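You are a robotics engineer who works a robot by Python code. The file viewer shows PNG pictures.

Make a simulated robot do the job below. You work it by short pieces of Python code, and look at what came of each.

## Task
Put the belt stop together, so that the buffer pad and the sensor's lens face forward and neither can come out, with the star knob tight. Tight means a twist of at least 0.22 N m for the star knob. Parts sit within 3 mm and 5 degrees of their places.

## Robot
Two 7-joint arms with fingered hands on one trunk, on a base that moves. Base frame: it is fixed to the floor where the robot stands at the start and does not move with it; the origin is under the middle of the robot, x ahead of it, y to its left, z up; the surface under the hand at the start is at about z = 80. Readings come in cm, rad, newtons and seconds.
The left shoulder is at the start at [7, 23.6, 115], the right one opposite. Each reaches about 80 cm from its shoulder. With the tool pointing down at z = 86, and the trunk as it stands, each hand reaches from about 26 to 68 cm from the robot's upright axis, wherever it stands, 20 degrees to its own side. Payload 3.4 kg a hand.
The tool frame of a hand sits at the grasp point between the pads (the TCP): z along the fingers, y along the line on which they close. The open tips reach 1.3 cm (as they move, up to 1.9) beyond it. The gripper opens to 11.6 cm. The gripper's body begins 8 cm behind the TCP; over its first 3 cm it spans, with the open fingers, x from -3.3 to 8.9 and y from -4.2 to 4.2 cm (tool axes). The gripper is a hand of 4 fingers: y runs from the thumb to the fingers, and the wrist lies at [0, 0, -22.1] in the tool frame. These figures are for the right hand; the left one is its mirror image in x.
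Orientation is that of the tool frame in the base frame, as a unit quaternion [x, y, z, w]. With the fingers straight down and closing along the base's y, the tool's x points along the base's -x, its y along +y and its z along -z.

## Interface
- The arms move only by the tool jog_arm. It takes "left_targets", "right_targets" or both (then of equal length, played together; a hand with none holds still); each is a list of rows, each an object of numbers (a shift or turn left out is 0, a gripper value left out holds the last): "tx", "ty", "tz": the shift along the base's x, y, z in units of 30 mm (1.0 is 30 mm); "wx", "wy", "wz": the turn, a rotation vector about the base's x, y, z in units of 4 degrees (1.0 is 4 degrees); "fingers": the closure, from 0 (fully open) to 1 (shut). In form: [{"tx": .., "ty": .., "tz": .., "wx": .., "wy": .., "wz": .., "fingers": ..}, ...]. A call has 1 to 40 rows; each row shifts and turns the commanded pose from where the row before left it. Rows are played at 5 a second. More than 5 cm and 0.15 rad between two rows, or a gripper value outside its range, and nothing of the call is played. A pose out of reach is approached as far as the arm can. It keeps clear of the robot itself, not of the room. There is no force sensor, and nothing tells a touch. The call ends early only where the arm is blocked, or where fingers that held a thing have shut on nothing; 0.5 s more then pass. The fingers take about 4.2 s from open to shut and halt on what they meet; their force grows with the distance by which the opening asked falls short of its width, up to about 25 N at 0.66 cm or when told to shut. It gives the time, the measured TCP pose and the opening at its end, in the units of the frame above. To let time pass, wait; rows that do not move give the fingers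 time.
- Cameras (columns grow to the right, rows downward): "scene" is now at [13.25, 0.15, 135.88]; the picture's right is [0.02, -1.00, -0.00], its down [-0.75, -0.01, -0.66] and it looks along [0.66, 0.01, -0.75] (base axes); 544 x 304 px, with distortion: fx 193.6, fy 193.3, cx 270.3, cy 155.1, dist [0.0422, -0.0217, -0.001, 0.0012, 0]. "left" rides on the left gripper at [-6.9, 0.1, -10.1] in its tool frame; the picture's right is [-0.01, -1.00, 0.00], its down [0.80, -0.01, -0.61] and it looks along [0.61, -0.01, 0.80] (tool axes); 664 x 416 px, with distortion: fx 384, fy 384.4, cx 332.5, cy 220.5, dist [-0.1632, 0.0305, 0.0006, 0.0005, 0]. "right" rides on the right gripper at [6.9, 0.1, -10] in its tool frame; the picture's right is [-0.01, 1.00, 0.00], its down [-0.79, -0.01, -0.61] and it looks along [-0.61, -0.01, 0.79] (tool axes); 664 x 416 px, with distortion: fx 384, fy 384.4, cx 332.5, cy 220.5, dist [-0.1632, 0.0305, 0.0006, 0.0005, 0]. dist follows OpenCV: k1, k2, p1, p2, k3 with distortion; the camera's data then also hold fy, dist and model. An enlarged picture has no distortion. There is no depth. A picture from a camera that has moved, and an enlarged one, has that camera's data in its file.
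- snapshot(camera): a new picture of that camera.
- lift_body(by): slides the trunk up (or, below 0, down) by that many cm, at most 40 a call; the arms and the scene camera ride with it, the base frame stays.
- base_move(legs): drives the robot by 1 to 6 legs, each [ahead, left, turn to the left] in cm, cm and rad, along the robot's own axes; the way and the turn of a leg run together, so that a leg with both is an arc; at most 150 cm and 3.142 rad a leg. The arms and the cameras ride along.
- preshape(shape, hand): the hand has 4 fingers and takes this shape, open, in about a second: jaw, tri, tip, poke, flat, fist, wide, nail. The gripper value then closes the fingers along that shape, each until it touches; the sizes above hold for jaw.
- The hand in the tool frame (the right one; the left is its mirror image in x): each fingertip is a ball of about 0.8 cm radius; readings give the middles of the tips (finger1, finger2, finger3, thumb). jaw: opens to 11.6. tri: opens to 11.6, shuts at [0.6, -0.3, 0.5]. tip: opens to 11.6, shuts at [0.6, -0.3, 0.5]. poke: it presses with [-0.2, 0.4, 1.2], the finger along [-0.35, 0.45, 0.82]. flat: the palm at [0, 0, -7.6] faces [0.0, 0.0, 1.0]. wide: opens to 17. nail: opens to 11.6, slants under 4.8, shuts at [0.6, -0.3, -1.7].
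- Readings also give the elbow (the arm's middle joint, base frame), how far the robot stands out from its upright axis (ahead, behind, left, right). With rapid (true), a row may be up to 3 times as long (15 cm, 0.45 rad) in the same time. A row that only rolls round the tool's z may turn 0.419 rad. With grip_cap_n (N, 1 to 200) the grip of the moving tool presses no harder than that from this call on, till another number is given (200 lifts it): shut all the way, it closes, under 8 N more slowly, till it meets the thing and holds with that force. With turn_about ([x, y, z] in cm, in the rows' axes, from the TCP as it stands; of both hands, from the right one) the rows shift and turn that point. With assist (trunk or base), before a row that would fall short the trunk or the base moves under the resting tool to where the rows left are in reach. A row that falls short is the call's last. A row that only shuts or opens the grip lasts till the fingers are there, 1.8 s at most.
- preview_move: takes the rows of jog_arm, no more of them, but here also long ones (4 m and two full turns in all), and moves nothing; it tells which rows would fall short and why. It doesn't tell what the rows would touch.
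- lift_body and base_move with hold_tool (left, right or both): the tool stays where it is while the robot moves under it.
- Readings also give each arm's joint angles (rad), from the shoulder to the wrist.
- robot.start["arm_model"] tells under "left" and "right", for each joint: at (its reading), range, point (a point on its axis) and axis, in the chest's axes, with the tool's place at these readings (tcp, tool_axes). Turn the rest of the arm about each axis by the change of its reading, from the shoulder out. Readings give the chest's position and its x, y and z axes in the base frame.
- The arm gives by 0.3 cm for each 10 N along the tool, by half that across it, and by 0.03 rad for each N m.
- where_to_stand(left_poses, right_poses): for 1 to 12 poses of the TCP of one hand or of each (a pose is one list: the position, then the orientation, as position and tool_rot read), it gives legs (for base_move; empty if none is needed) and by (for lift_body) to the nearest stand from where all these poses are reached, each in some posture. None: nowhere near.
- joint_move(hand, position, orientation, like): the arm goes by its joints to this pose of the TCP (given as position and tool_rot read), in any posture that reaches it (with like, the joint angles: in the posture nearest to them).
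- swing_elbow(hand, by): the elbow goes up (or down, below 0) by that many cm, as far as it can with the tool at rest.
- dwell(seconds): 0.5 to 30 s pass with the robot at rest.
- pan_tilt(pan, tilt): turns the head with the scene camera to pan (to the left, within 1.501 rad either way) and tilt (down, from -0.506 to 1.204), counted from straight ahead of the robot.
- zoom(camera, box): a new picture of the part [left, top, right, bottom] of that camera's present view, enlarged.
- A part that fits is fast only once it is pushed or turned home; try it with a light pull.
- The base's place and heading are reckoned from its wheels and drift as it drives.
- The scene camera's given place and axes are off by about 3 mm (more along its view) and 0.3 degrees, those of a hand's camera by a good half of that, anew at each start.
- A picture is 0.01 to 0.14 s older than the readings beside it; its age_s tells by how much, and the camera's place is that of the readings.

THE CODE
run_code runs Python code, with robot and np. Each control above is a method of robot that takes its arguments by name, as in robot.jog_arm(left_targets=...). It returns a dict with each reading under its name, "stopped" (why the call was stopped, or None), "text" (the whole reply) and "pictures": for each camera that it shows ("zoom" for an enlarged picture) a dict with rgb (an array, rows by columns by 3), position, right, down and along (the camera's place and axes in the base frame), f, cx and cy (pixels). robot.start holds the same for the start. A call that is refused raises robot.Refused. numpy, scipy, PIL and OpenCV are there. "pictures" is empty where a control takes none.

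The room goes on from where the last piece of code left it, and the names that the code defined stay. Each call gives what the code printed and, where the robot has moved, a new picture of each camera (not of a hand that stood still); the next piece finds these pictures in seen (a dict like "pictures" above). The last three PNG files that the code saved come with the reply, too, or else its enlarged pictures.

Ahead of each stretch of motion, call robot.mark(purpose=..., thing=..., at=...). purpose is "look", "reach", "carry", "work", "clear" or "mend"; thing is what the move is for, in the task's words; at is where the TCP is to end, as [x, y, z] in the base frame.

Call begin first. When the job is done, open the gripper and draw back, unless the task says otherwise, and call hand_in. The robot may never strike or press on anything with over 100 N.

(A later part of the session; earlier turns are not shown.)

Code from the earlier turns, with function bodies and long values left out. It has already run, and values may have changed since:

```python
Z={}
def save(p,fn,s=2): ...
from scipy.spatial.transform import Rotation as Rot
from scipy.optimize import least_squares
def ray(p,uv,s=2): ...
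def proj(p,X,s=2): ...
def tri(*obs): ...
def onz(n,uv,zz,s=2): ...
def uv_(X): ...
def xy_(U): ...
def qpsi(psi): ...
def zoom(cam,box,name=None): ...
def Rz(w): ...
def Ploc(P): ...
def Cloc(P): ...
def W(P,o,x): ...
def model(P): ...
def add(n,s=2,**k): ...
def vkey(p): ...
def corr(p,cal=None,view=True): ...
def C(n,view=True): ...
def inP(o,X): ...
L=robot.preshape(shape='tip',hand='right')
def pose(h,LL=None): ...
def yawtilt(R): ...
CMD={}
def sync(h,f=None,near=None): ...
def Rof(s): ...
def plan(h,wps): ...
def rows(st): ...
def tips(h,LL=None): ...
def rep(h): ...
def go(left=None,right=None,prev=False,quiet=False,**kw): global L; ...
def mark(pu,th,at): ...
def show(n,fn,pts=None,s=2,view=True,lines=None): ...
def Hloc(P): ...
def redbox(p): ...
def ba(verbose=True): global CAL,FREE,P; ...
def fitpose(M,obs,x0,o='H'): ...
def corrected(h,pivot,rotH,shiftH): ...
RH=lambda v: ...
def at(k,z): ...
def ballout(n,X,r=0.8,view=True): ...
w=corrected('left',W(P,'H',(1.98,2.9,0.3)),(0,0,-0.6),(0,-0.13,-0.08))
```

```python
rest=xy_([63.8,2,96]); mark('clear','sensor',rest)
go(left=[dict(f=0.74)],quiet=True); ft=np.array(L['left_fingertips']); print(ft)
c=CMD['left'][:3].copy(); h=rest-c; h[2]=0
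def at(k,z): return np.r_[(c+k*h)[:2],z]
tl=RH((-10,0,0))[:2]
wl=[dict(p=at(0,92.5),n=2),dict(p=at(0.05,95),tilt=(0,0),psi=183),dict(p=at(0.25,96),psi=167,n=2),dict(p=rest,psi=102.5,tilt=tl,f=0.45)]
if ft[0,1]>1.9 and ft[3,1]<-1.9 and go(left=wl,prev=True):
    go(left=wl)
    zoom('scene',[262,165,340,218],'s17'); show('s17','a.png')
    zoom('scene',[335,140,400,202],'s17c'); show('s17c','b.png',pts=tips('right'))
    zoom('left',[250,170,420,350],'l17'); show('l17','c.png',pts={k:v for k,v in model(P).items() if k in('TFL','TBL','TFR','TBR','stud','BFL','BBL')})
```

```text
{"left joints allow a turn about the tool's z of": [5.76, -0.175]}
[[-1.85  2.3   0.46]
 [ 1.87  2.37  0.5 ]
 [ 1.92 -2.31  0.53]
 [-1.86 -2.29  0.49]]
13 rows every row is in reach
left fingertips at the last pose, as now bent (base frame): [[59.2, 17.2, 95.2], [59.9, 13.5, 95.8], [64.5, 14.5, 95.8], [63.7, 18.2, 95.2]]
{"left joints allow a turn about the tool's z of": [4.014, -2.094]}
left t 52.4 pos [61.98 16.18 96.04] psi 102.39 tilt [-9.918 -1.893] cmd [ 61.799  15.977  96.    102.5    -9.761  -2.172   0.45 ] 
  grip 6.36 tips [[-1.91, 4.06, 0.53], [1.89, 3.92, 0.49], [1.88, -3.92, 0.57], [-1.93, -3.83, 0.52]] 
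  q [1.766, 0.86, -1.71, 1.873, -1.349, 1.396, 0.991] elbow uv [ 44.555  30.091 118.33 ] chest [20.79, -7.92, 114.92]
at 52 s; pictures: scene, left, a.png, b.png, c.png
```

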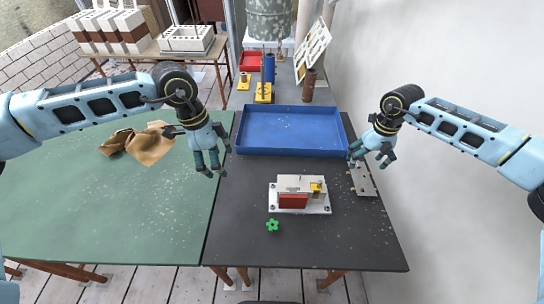

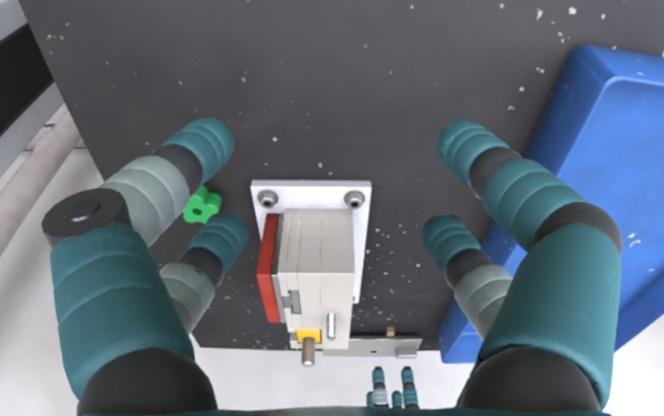

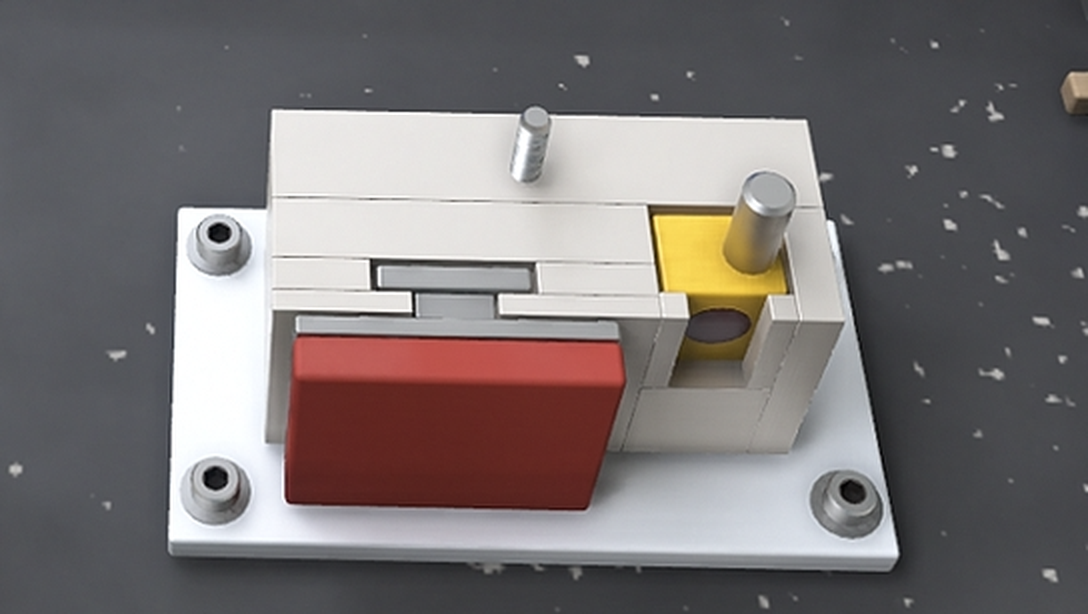

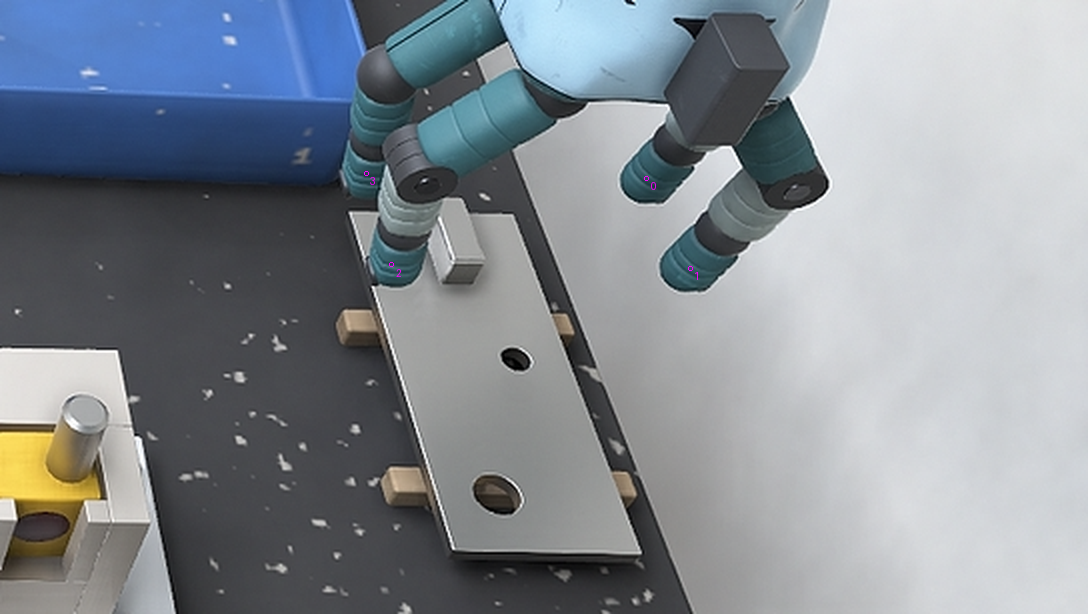

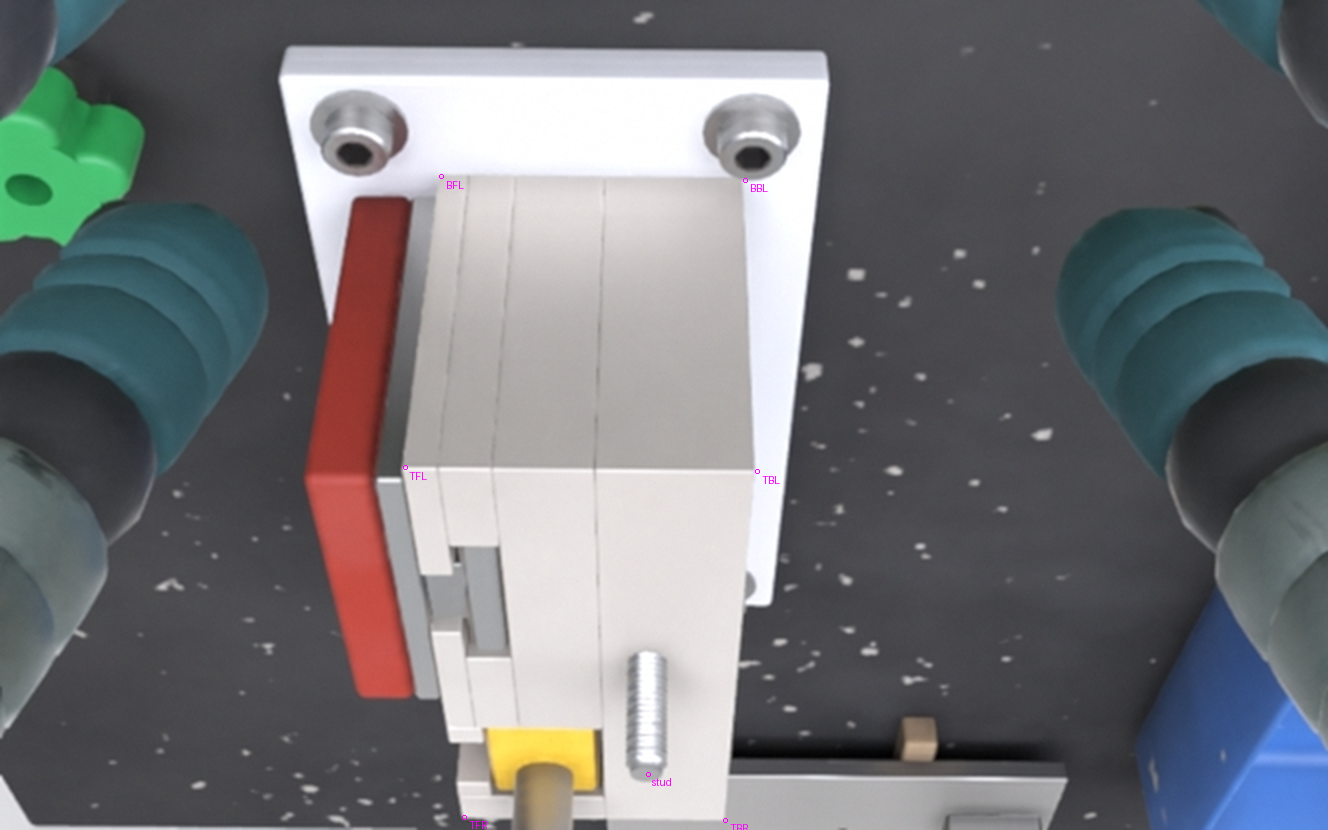

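```python
add('l17',TFL=(403,466),TBL=(753,471),BFL=(437,177),BBL=(742,181),boltFL=(355,154),boltBL=(752,158),stud=(647,773),TFR=(461,817),TBR=(724,821),sBL=(497,546),sBR=(511,657),mL=(594,469),knob=(29,189))
add('s17',TBL=(272,109),TBR=(806,120),TFR=(843,321),TFL=(274,309),BFR=(789,453),boltFL=(214,477),boltFR=(853,491),boltBL=(218,231),stud=(535,117),pBL=(647,205))
add('s17c',covNL=(451,550),covNR=(641,553),covFL=(349,211),covFR=(514,213),covbig=(497,494),covsmall=(516,358),rA=(646,177),rB=(687,266),rC=(395,262),rD=(368,174))
add('r9',rA=(1058,417),rB=(994,661),rC=(334,664),rD=(264,423))
ba(False); print({k:round(float(P[k]),3) for k in('Hx','Hy','Hz','Hw','sa','sb','sh','Cx','Cy','Cz','CD','CL','ca','cb','ba','bb')})
print(np.array([inP('C',FREE[k]) for k in('rA','rB','rC','rD')])); print(inP('C',tips('right')))
zoom('left',[270,290,440,400],'l17b'); show('l17b','a.png',pts={k:v for k,v in {**model(P),**FREE}.items() if 'cov' in k or k in('rA','rB','rC','rD')})
for uv in [(445,298),(445,365),(880,293),(880,361)]: print('strip',inP('C',onz(C('r9'),uv,P['Cz']-.5)))
print('plug',inP('H',onz(C('s17'),(768,191),P['Hz']+2.66)))
```

```text
rms 0.6881753418650337 [('s_house', 'TFL', array([1., 3.])), ('r_house2', 'boltFR', array([ 2.9, -0.8])), ('r5c', 'TFR', array([-2.7, -0.3])), ('l13b', 'BFR', array([ 5.9, -1.1]))]
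{'Hx': 64.174, 'Hy': -13.726, 'Hz': 87.915, 'Hw': 0.219, 'sa': 4.191, 'sb': 7.469, 'sh': 2.397, 'Cx': 69.622, 'Cy': -24.312, 'Cz': 81.46, 'CD': 5.969, 'CL': 13.993, 'ca': 4.179, 'cb': 7.521, 'ba': 2.004, 'bb': 2.102}
[[ 7.531 10.975  5.685]
 [ 7.562  7.249  5.647]
 [-1.713  7.235  5.567]
 [-1.723 10.952  5.597]]
[[ 7.531 11.028  5.579]
 [ 7.569  7.158  5.694]
 [-1.891  7.163  5.571]
 [-1.799 10.992  5.606]]
strip [-0.747 10.307 -0.5  ]
strip [-0.92   9.104 -0.5  ]
strip [ 6.708 10.317 -0.5  ]
strip [ 6.868  9.098 -0.5  ]
plug [1.946 2.086 2.66 ]
at 52 s; pictures: a.png
```

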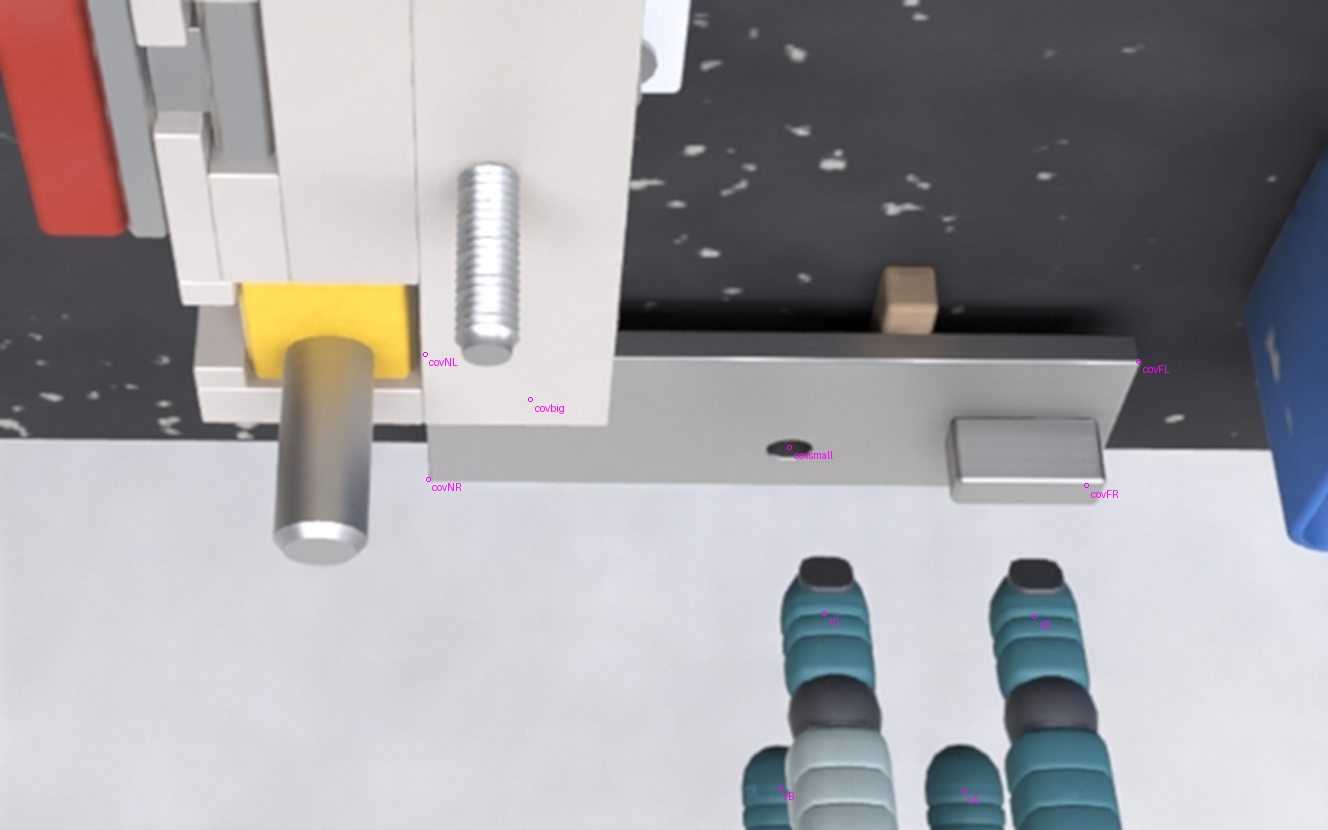

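```python
d=Rz(P['Cw'])@np.array([0.07,0.3,-5.82])
mark('reach','cover plate',CMD['right'][:3]+d)
go(right=[dict(d=d*[1,1,0.6],n=3),dict(d=d*[0,0,0.4],n=3)])
print(inP('C',tips('right')),L['stands out'])
zoom('right',[130,0,540,330],'r18'); show('r18','a.png',pts={k:v for k,v in model(P).items() if 'cov' in k})
zoom('left',[340,305,440,385],'l18'); show('l18','b.png',pts=tips('right'))
zoom('scene',[335,140,400,202],'s18'); show('s18','c.png',pts=tips('right'))
```

```text
{"right joints allow a turn about the tool's z of": [4.014, -1.92]}
right t 54.0 pos [ 79.43 -25.36  81.81] psi -167.60 tilt [-0.102 -0.126] cmd [ 79.483 -25.262  81.686 192.36    0.      0.      0.33 ] 
  grip 7.77 tips [[1.9, 4.68, 0.57], [-1.97, 4.72, 0.44], [-1.97, -4.74, 0.54], [1.86, -4.65, 0.52]] 
  q [1.374, 0.86, -1.618, 1.389, -1.667, 1.354, -1.026] elbow uv [ 44.575 -54.975 110.74 ] chest [20.82, -7.94, 114.91]
[[ 7.816 11.251 -0.206]
 [ 7.854  7.381 -0.083]
 [-1.606  7.385 -0.204]
 [-1.514 11.215 -0.177]] [63.3, 26.3, 49.1, 48.9]
at 54 s; pictures: scene, right, a.png, b.png, c.png
```

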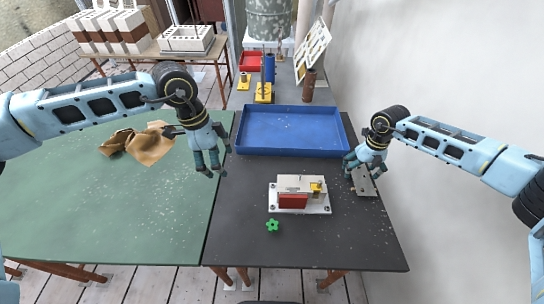

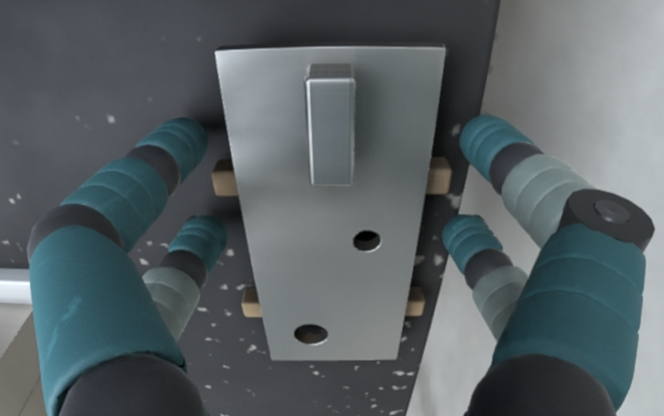

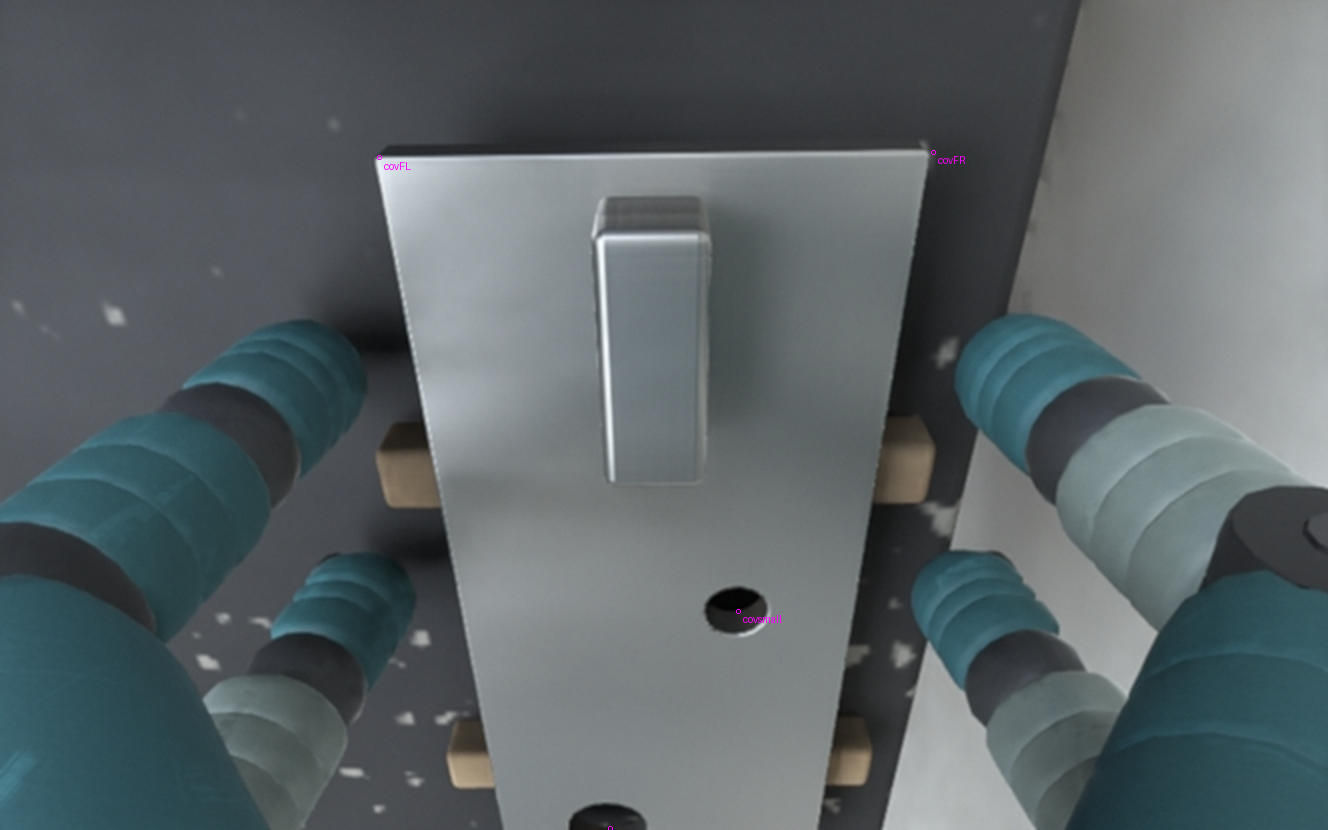

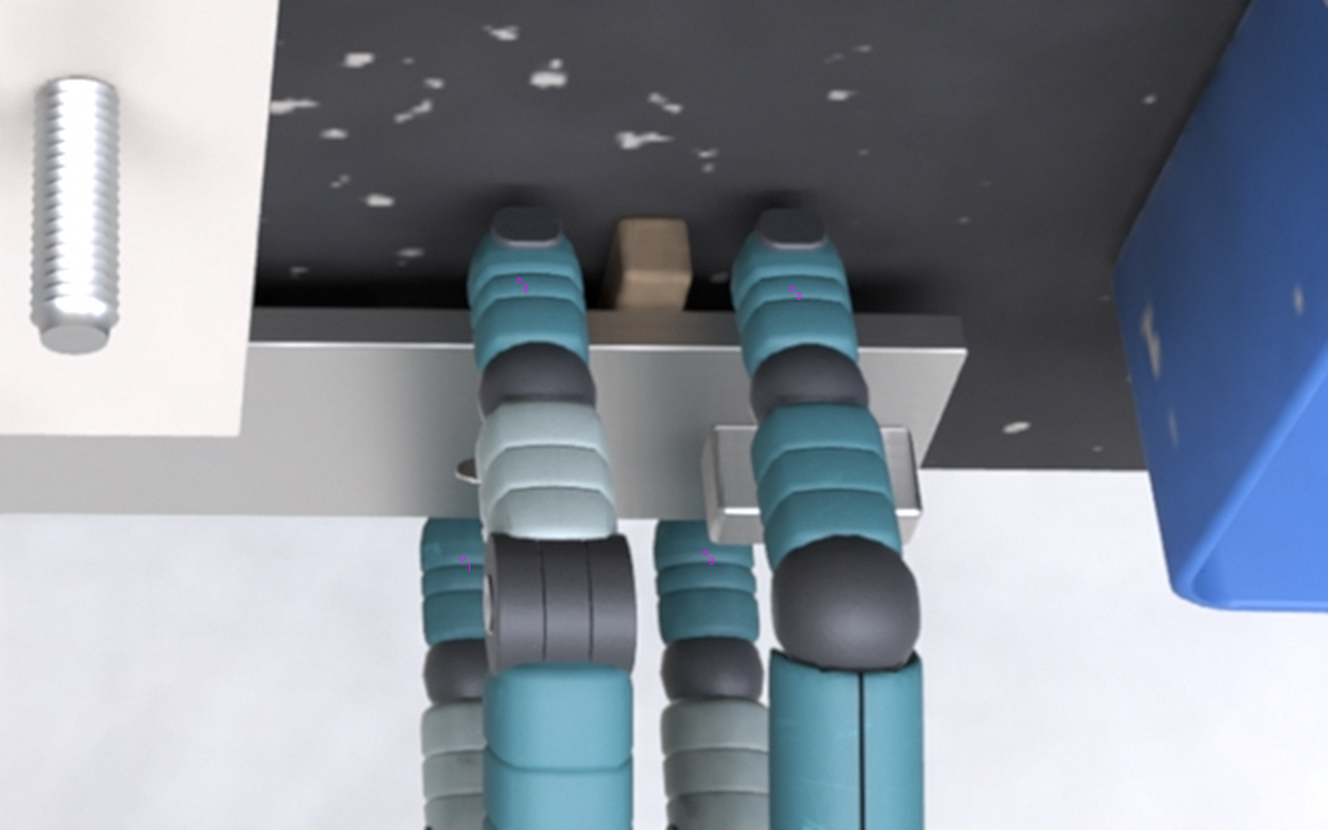

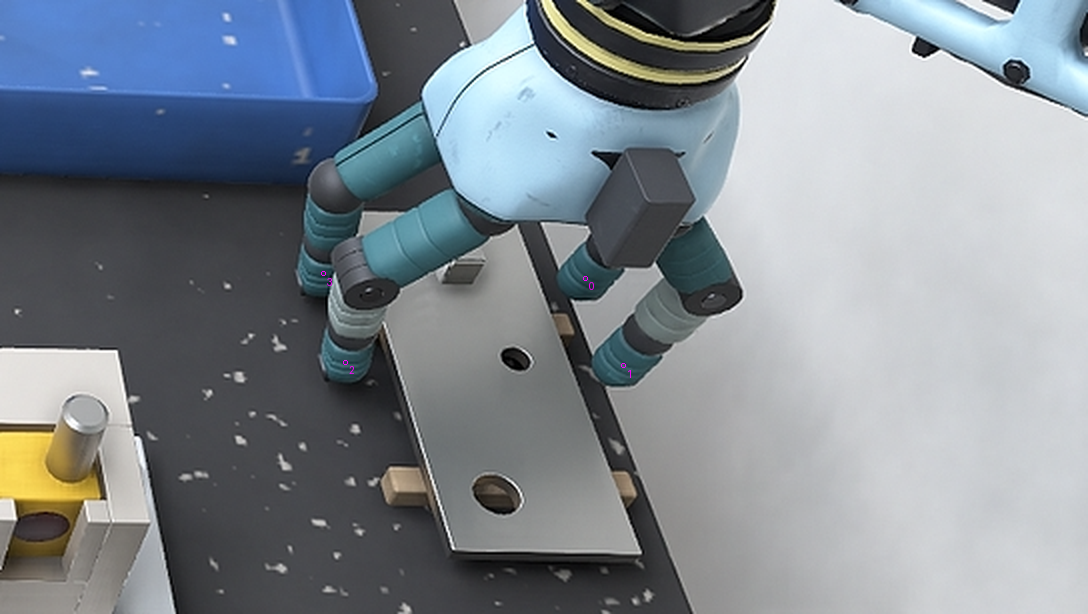

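```python
go(right=[dict(d=Rz(P['Cw'])@np.array([-0.1,0,-0.05]),f=0.4),dict(f=1.0),dict(n=1)],grip_cap_n=20)
zoom('right',[130,20,540,380],'r19'); show('r19','a.png',pts={k:v for k,v in model(P).items() if 'cov' in k})
mark('carry','cover plate',W(P,'H',(3,9.35,0.9)))
go(right=[dict(d=(0,0,2),n=2)])
zoom('right',[130,20,540,380],'r20'); show('r20','b.png')
zoom('left',[340,305,440,385],'l20'); show('l20','c.png')
```

```text
{"right joints allow a turn about the tool's z of": [4.014, -1.92]}
right t 55.5 pos [ 79.56 -25.2   81.75] psi -167.60 tilt [-0.215 -0.139] cmd [ 79.461 -25.164  81.636 192.36    0.      0.      1.   ] 
  grip 5.39 tips [[1.86, 3.44, 0.5], [-1.9, 3.59, 0.53], [-1.91, -3.55, 0.45], [1.96, -3.47, 0.39]] 
  q [1.372, 0.855, -1.618, 1.384, -1.669, 1.351, -1.026] elbow uv [ 44.77  -54.701 110.52 ] chest [20.82, -7.94, 114.91]
{"right joints allow a turn about the tool's z of": [4.014, -1.92]}
right t 56.4 pos [ 79.51 -25.11  83.72] psi -167.60 tilt [-0.089 -0.24 ] cmd [ 79.461 -25.164  83.636 192.36    0.      0.      1.   ] 
  grip 5.39 tips [[1.86, 3.44, 0.5], [-1.9, 3.59, 0.53], [-1.91, -3.55, 0.45], [1.96, -3.47, 0.39]] 
  q [1.403, 0.871, -1.602, 1.412, -1.658, 1.393, -1.019] elbow uv [ 44.778 -54.938 111.46 ] chest [20.88, -7.94, 114.89]
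at 56 s; pictures: scene, right, a.png, b.png, c.png
```

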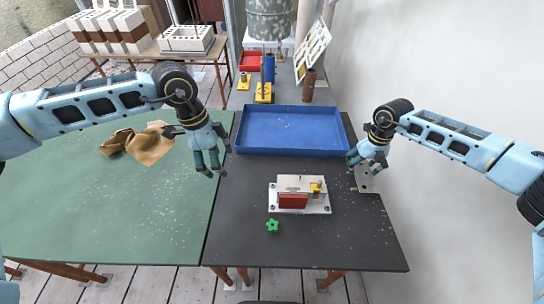

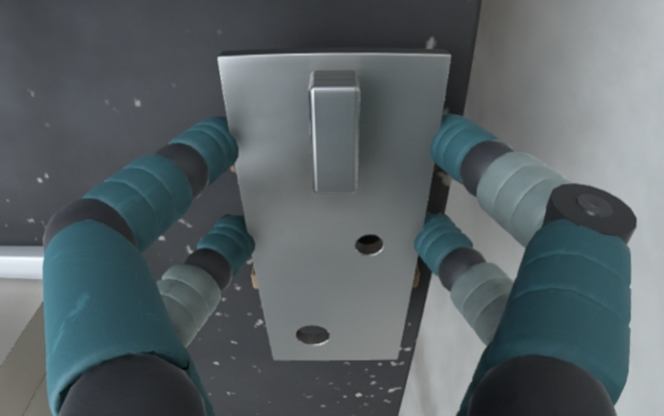

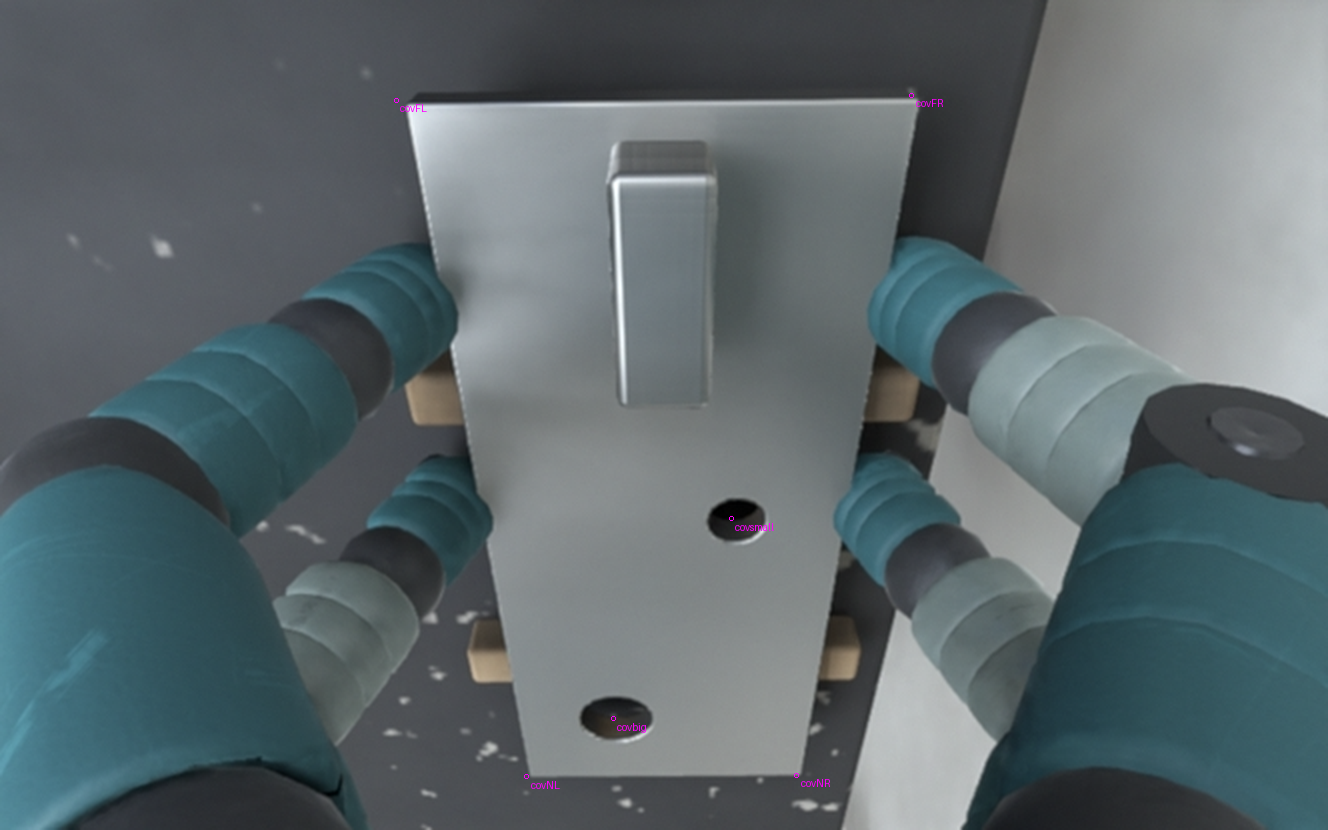

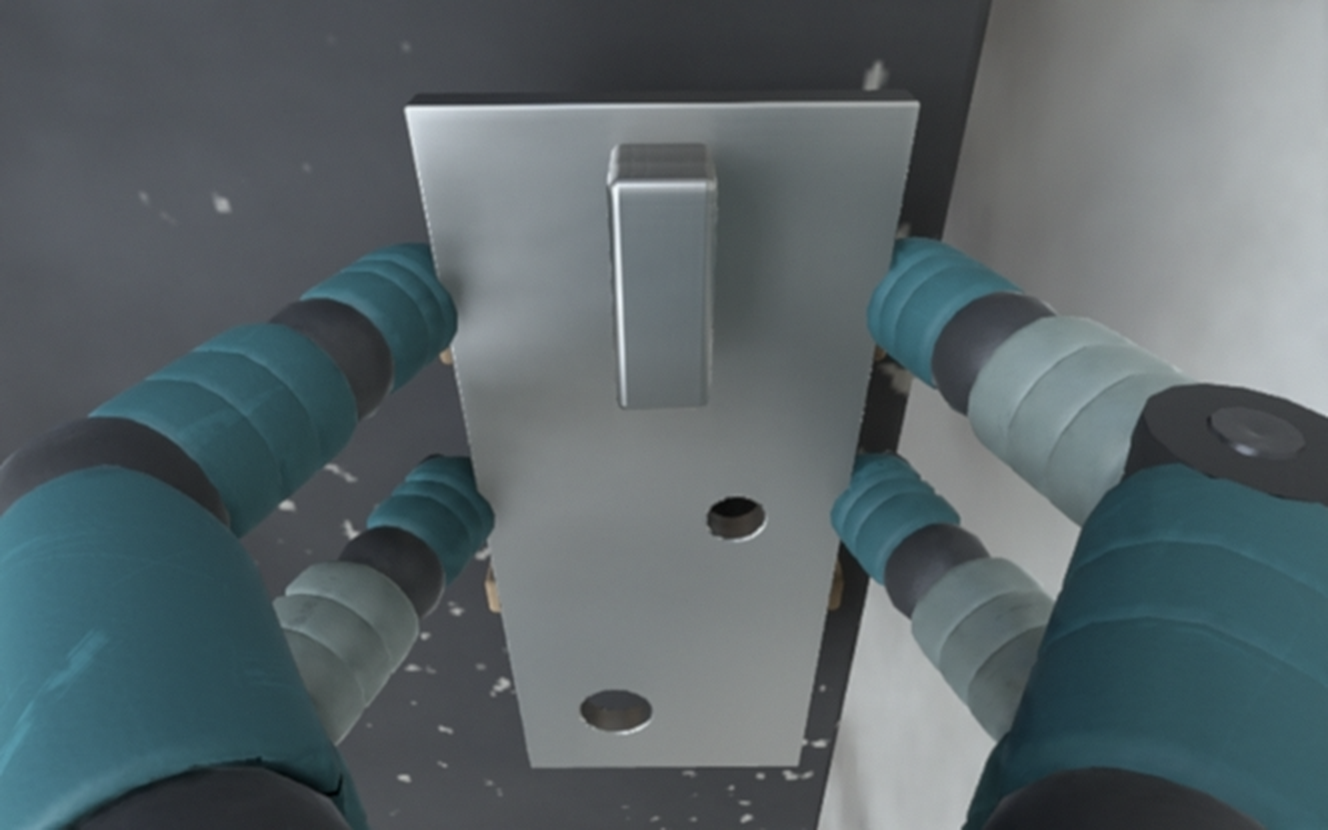

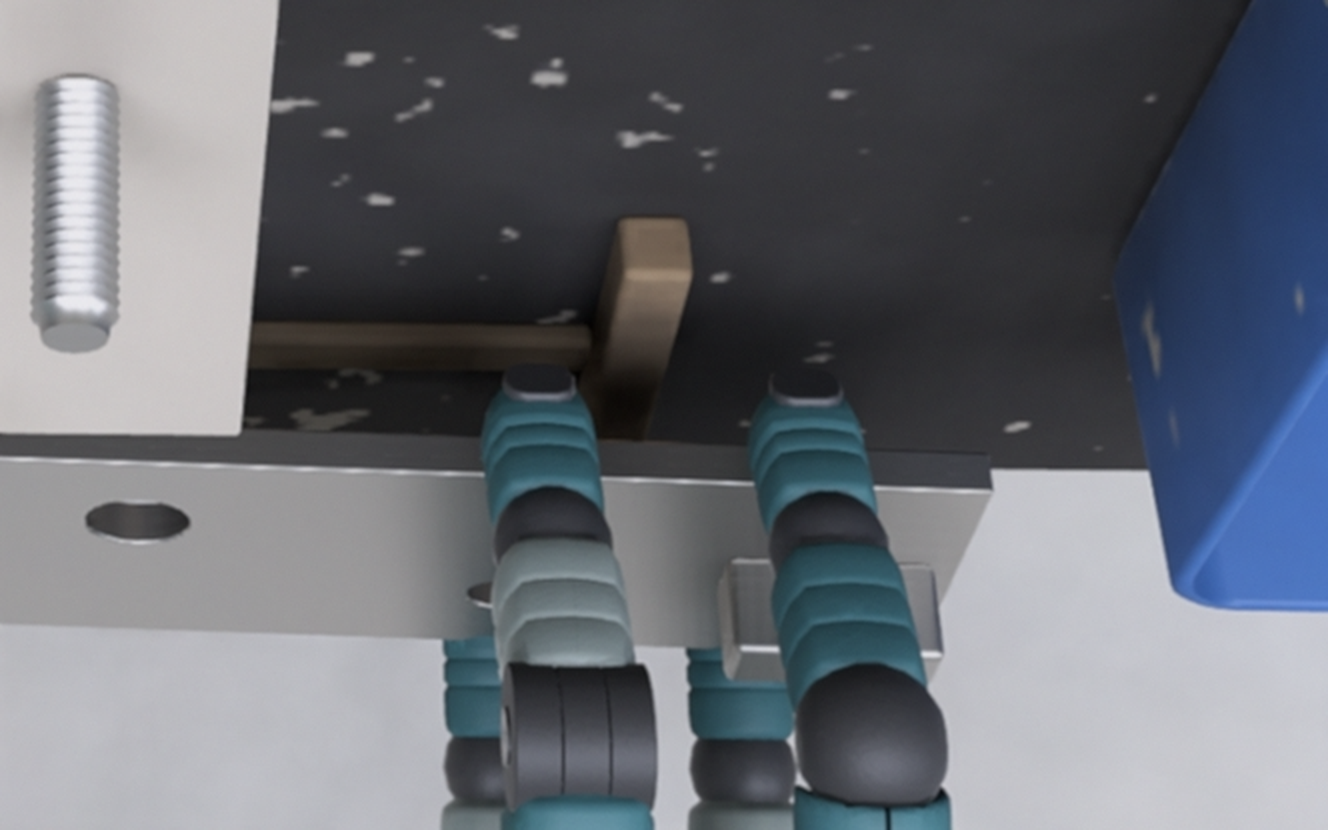

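```python
g=inP('C',np.array([79.461,-25.164,81.636])); print(g)
tg=W(P,'H',g+[0,-0.04,3.8]); psiT=CMD['right'][3]+np.degrees(P['Hw']-P['Cw']); tl=RH((-1.4,0,0))[:2]; print(tg,psiT)
c=CMD['right'].copy(); h=tg-c[:3]; h[2]=0
N=17; st=[c]
for i in range(1,N+1):
    k=i/N; s=c.copy()
    kk=np.interp(k,[0,.15,.3,.85,.95,1],[0,.03,.17,.93,.995,1])
    s[:3]=c[:3]+kk*h; s[2]=np.interp(k,[0,.24,.36,.82,1],[c[2],92,94,94,tg[2]+.4]); kr=np.interp(k,[0,.12,.88,1],[0,0,1,1]); s[3]=c[3]+(psiT-c[3])*kr; s[4:6]=tl*kr; st.append(s)
s=st[-1].copy(); s[2]=tg[2]; st.append(s)
if go(right=st,prev=True):
    go(right=st)
    HP={k:v for k,v in {**model(P),**FREE}.items() if k in('TFL','TBL','TFR','TBR','stud','BFL','BBL','boltFL','boltBL','boltFR','boltBR')}
    zoom('right',[130,0,540,380],'r21'); show('r21','a.png',pts=HP)
    zoom('left',[240,170,420,410],'l21'); show('l21','b.png',pts=HP)
    zoom('scene',[258,155,348,218],'s21'); show('s21','c.png',pts=HP)
```

```text
[2.949 9.425 0.176]
[65.016 -3.925 91.891] 282.47064124946183
18 rows every row is in reach
right fingertips at the last pose, as now bent (base frame): [[68.0, -1.3, 91.4], [68.8, -5.1, 91.5], [62.0, -6.6, 91.5], [61.2, -2.9, 91.5]]
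{"right joints allow a turn about the tool's z of": [4.887, -1.047]}
right t 61.1 pos [65.15 -3.83 91.95] psi -77.57 tilt [-1.111 -0.284] cmd [ 65.016  -3.925  91.891 282.471  -1.367  -0.304   1.   ] 
  grip 5.39 tips [[1.86, 3.44, 0.5], [-1.9, 3.59, 0.53], [-1.91, -3.55, 0.45], [1.96, -3.47, 0.39]] 
  q [1.539, 0.478, -1.559, 1.761, -1.606, 1.593, -1.857] elbow uv [ 50.536 -45.852 114.38 ] chest [20.93, -7.83, 114.86]
at 61 s; pictures: scene, right, a.png, b.png, c.png
```

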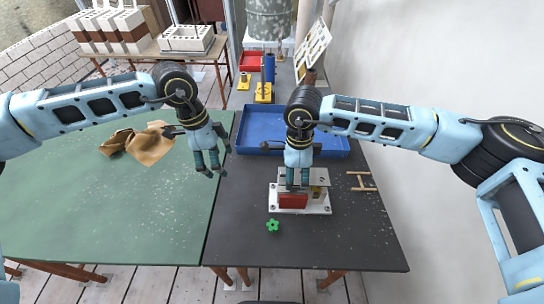

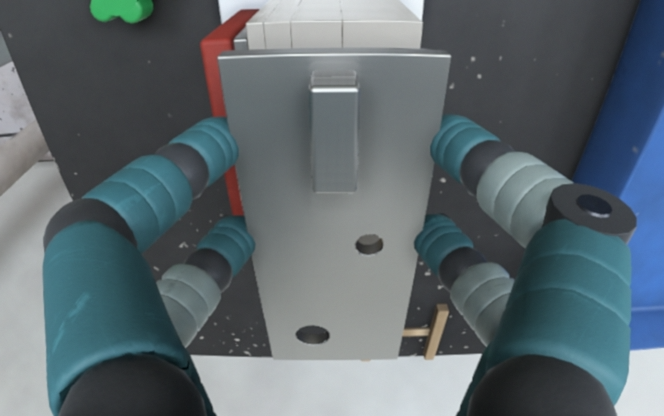

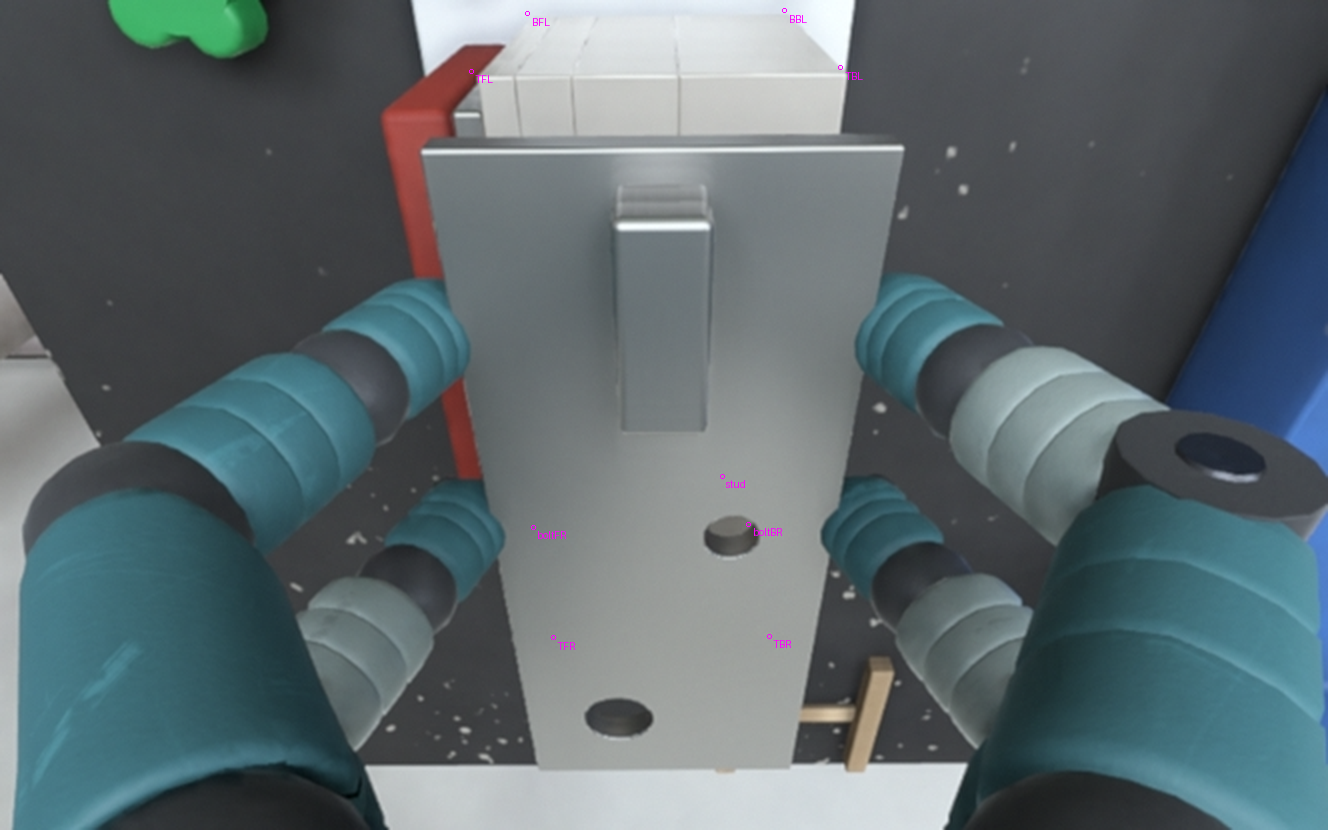

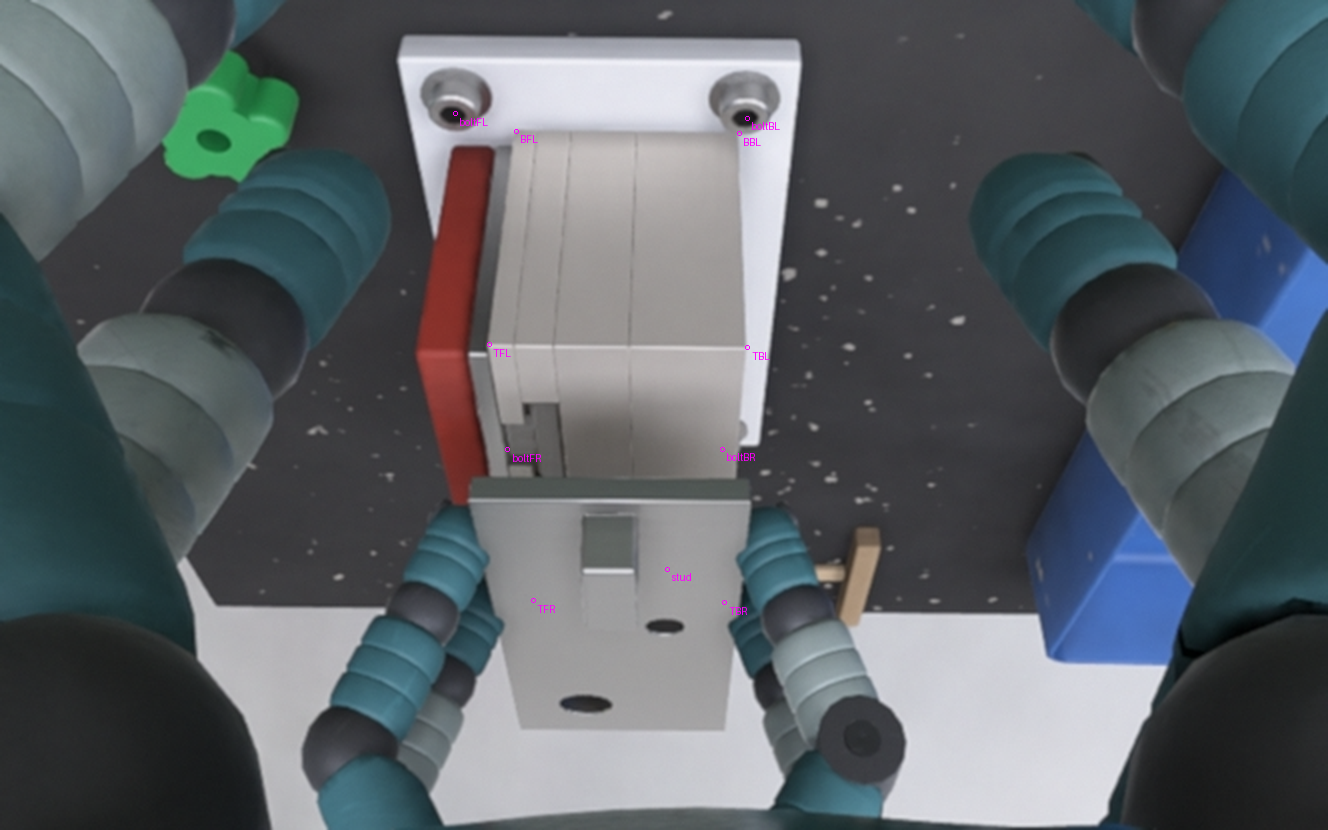

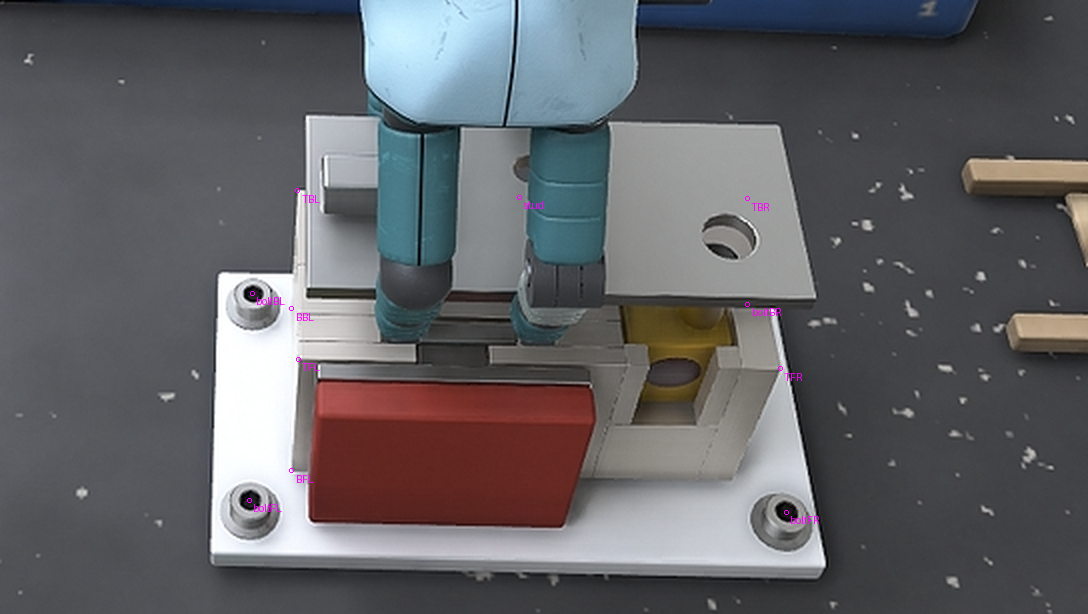

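```python
REF={}
def refine(n,**k):
    M={**model(P),**FREE}; q0=corr(Z[n],view=False); X=np.array([M[a] for a in k]); U=np.array(list(k.values()))
    def mk(x):
        m=x*np.array([.09]*3+[.002]*3); R=Rot.from_rotvec(m[3:]); q=dict(q0); q['position']=q0['position']+m[:3]
        for a in('right','down','along'): q[a]=R.apply(q0[a])
        return q
    so=least_squares(lambda x:np.r_[((proj(mk(x),X)-U)/1.2).ravel(),x],np.zeros(6),loss='soft_l1',f_scale=2)
    REF[n]=mk(so.x); print(n,'max res px',np.abs(so.fun[:-6]).max()*1.2,so.x)
def C(n,view=True): return REF[n] if n in REF else corr(Z[n],view=view)
refine('r21',TFL=(479,76),TBL=(846,73),BFL=(535,18),BBL=(791,14),mL=(679,75))
refine('l21',TFL=(490,344),TBL=(745,348),BFL=(516,131),BBL=(738,133),boltFL=(455,114),boltBL=(744,117),knob=(213,140),sBL=(559,402))
refine('s21',TFL=(298,360),TFR=(779,370),BFL=(292,471),BFR=(734,479),boltFL=(249,499),boltFR=(786,511),boltBL=(253,292),wL=(649,365),wR=(719,367),lipLT=(415,362),lipRT=(489,363))
CM={k:np.array(v) for k,v in Cloc(P).items()}
def ol(n,**k): return [(n,a,b) for a,b in k.items()]
x=fitpose(CM,ol('r21',covFL=(422,151),covFR=(904,146),covNL=(538,771),covNR=(791,769),covbig=(619,718),covsmall=(732,537))+ol('l21',covFL=(468,498),covFR=(751,501),covNL=(520,729),covNR=(724,730),covbig=(586,704),covsmall=(665,627))+ol('s21',covFL=(307,289),covFR=(305,115),covNL=(817,297),covNR=(780,125),covbig=(730,237)),[0,0,3.8,0,0,0])
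Rc=Rot.from_rotvec(x[3:],degrees=True)
print('small',x[:3]+Rc.apply(CM['covsmall']),'stud',P['sa'],P['sb'],'big',x[:3]+Rc.apply(CM['covbig']))
print('plug',inP('H',tri((C('s17'),(768,191)),(C('l17b'),(321,550)))[0]))
```

```text
r21 max res px 0.9575900798271277 [-1.138  0.62   0.247 -0.128  1.045 -0.126]
l21 max res px 1.9486541026095097 [ 0.174  0.227  0.107 -0.056 -0.498 -0.102]
s21 max res px 1.7935690070019064 [ 0.278 -0.149  0.203  0.111  0.323  0.029]
fit [-0.046 -0.166  3.876 -0.088  0.085 -0.135] sd [0.015 0.013 0.028 0.122 0.324 0.084] 
 res [ 0.3 -1.  -1.   0.3  1.5 -1.2 -1.4 -0.4  1.  -0.8 -0.8 -1.6  0.8  0.9 -0.4  0.6  0.3  1.4  0.1  2.  -0.1  0.8 -0.5 -0.5 -0.3 -1.5  0.9  0.5  0.4  0.5  0.8
 -0.4 -0.4 -1.5]
small [4.151 7.345 3.858] stud 4.191042350269678 7.469232918136554 big [1.963 1.932 3.87 ]
plug [1.962 2.081 2.692]
at 61 s; pictures: none, as the robot has not moved
```

```python
go(right=[dict(d=RH((0.03,0.12,-0.55)),n=3),dict(d=(0,0,-1.15),n=5)])
zoom('right',[130,0,540,380],'r22'); show('r22','a.png')
zoom('left',[260,250,380,400],'l22'); show('l22','b.png')
zoom('scene',[262,160,340,213],'s22'); show('s22','c.png')
```

```text
{"right joints allow a turn about the tool's z of": [4.887, -1.047]}
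right t 63.2 pos [65.04 -3.79 90.41] psi -77.57 tilt [-1.111 -0.284] cmd [ 65.019  -3.801  90.191 282.471  -1.367  -0.304   1.   ] 
  grip 5.39 tips [[1.86, 3.44, 0.5], [-1.9, 3.59, 0.53], [-1.91, -3.55, 0.45], [1.96, -3.47, 0.39]] 
  q [1.513, 0.473, -1.58, 1.756, -1.635, 1.564, -1.855] elbow uv [ 50.79  -45.633 113.46 ] chest [20.93, -7.83, 114.86]
at 63 s; pictures: scene, right, a.png, b.png, c.png
```

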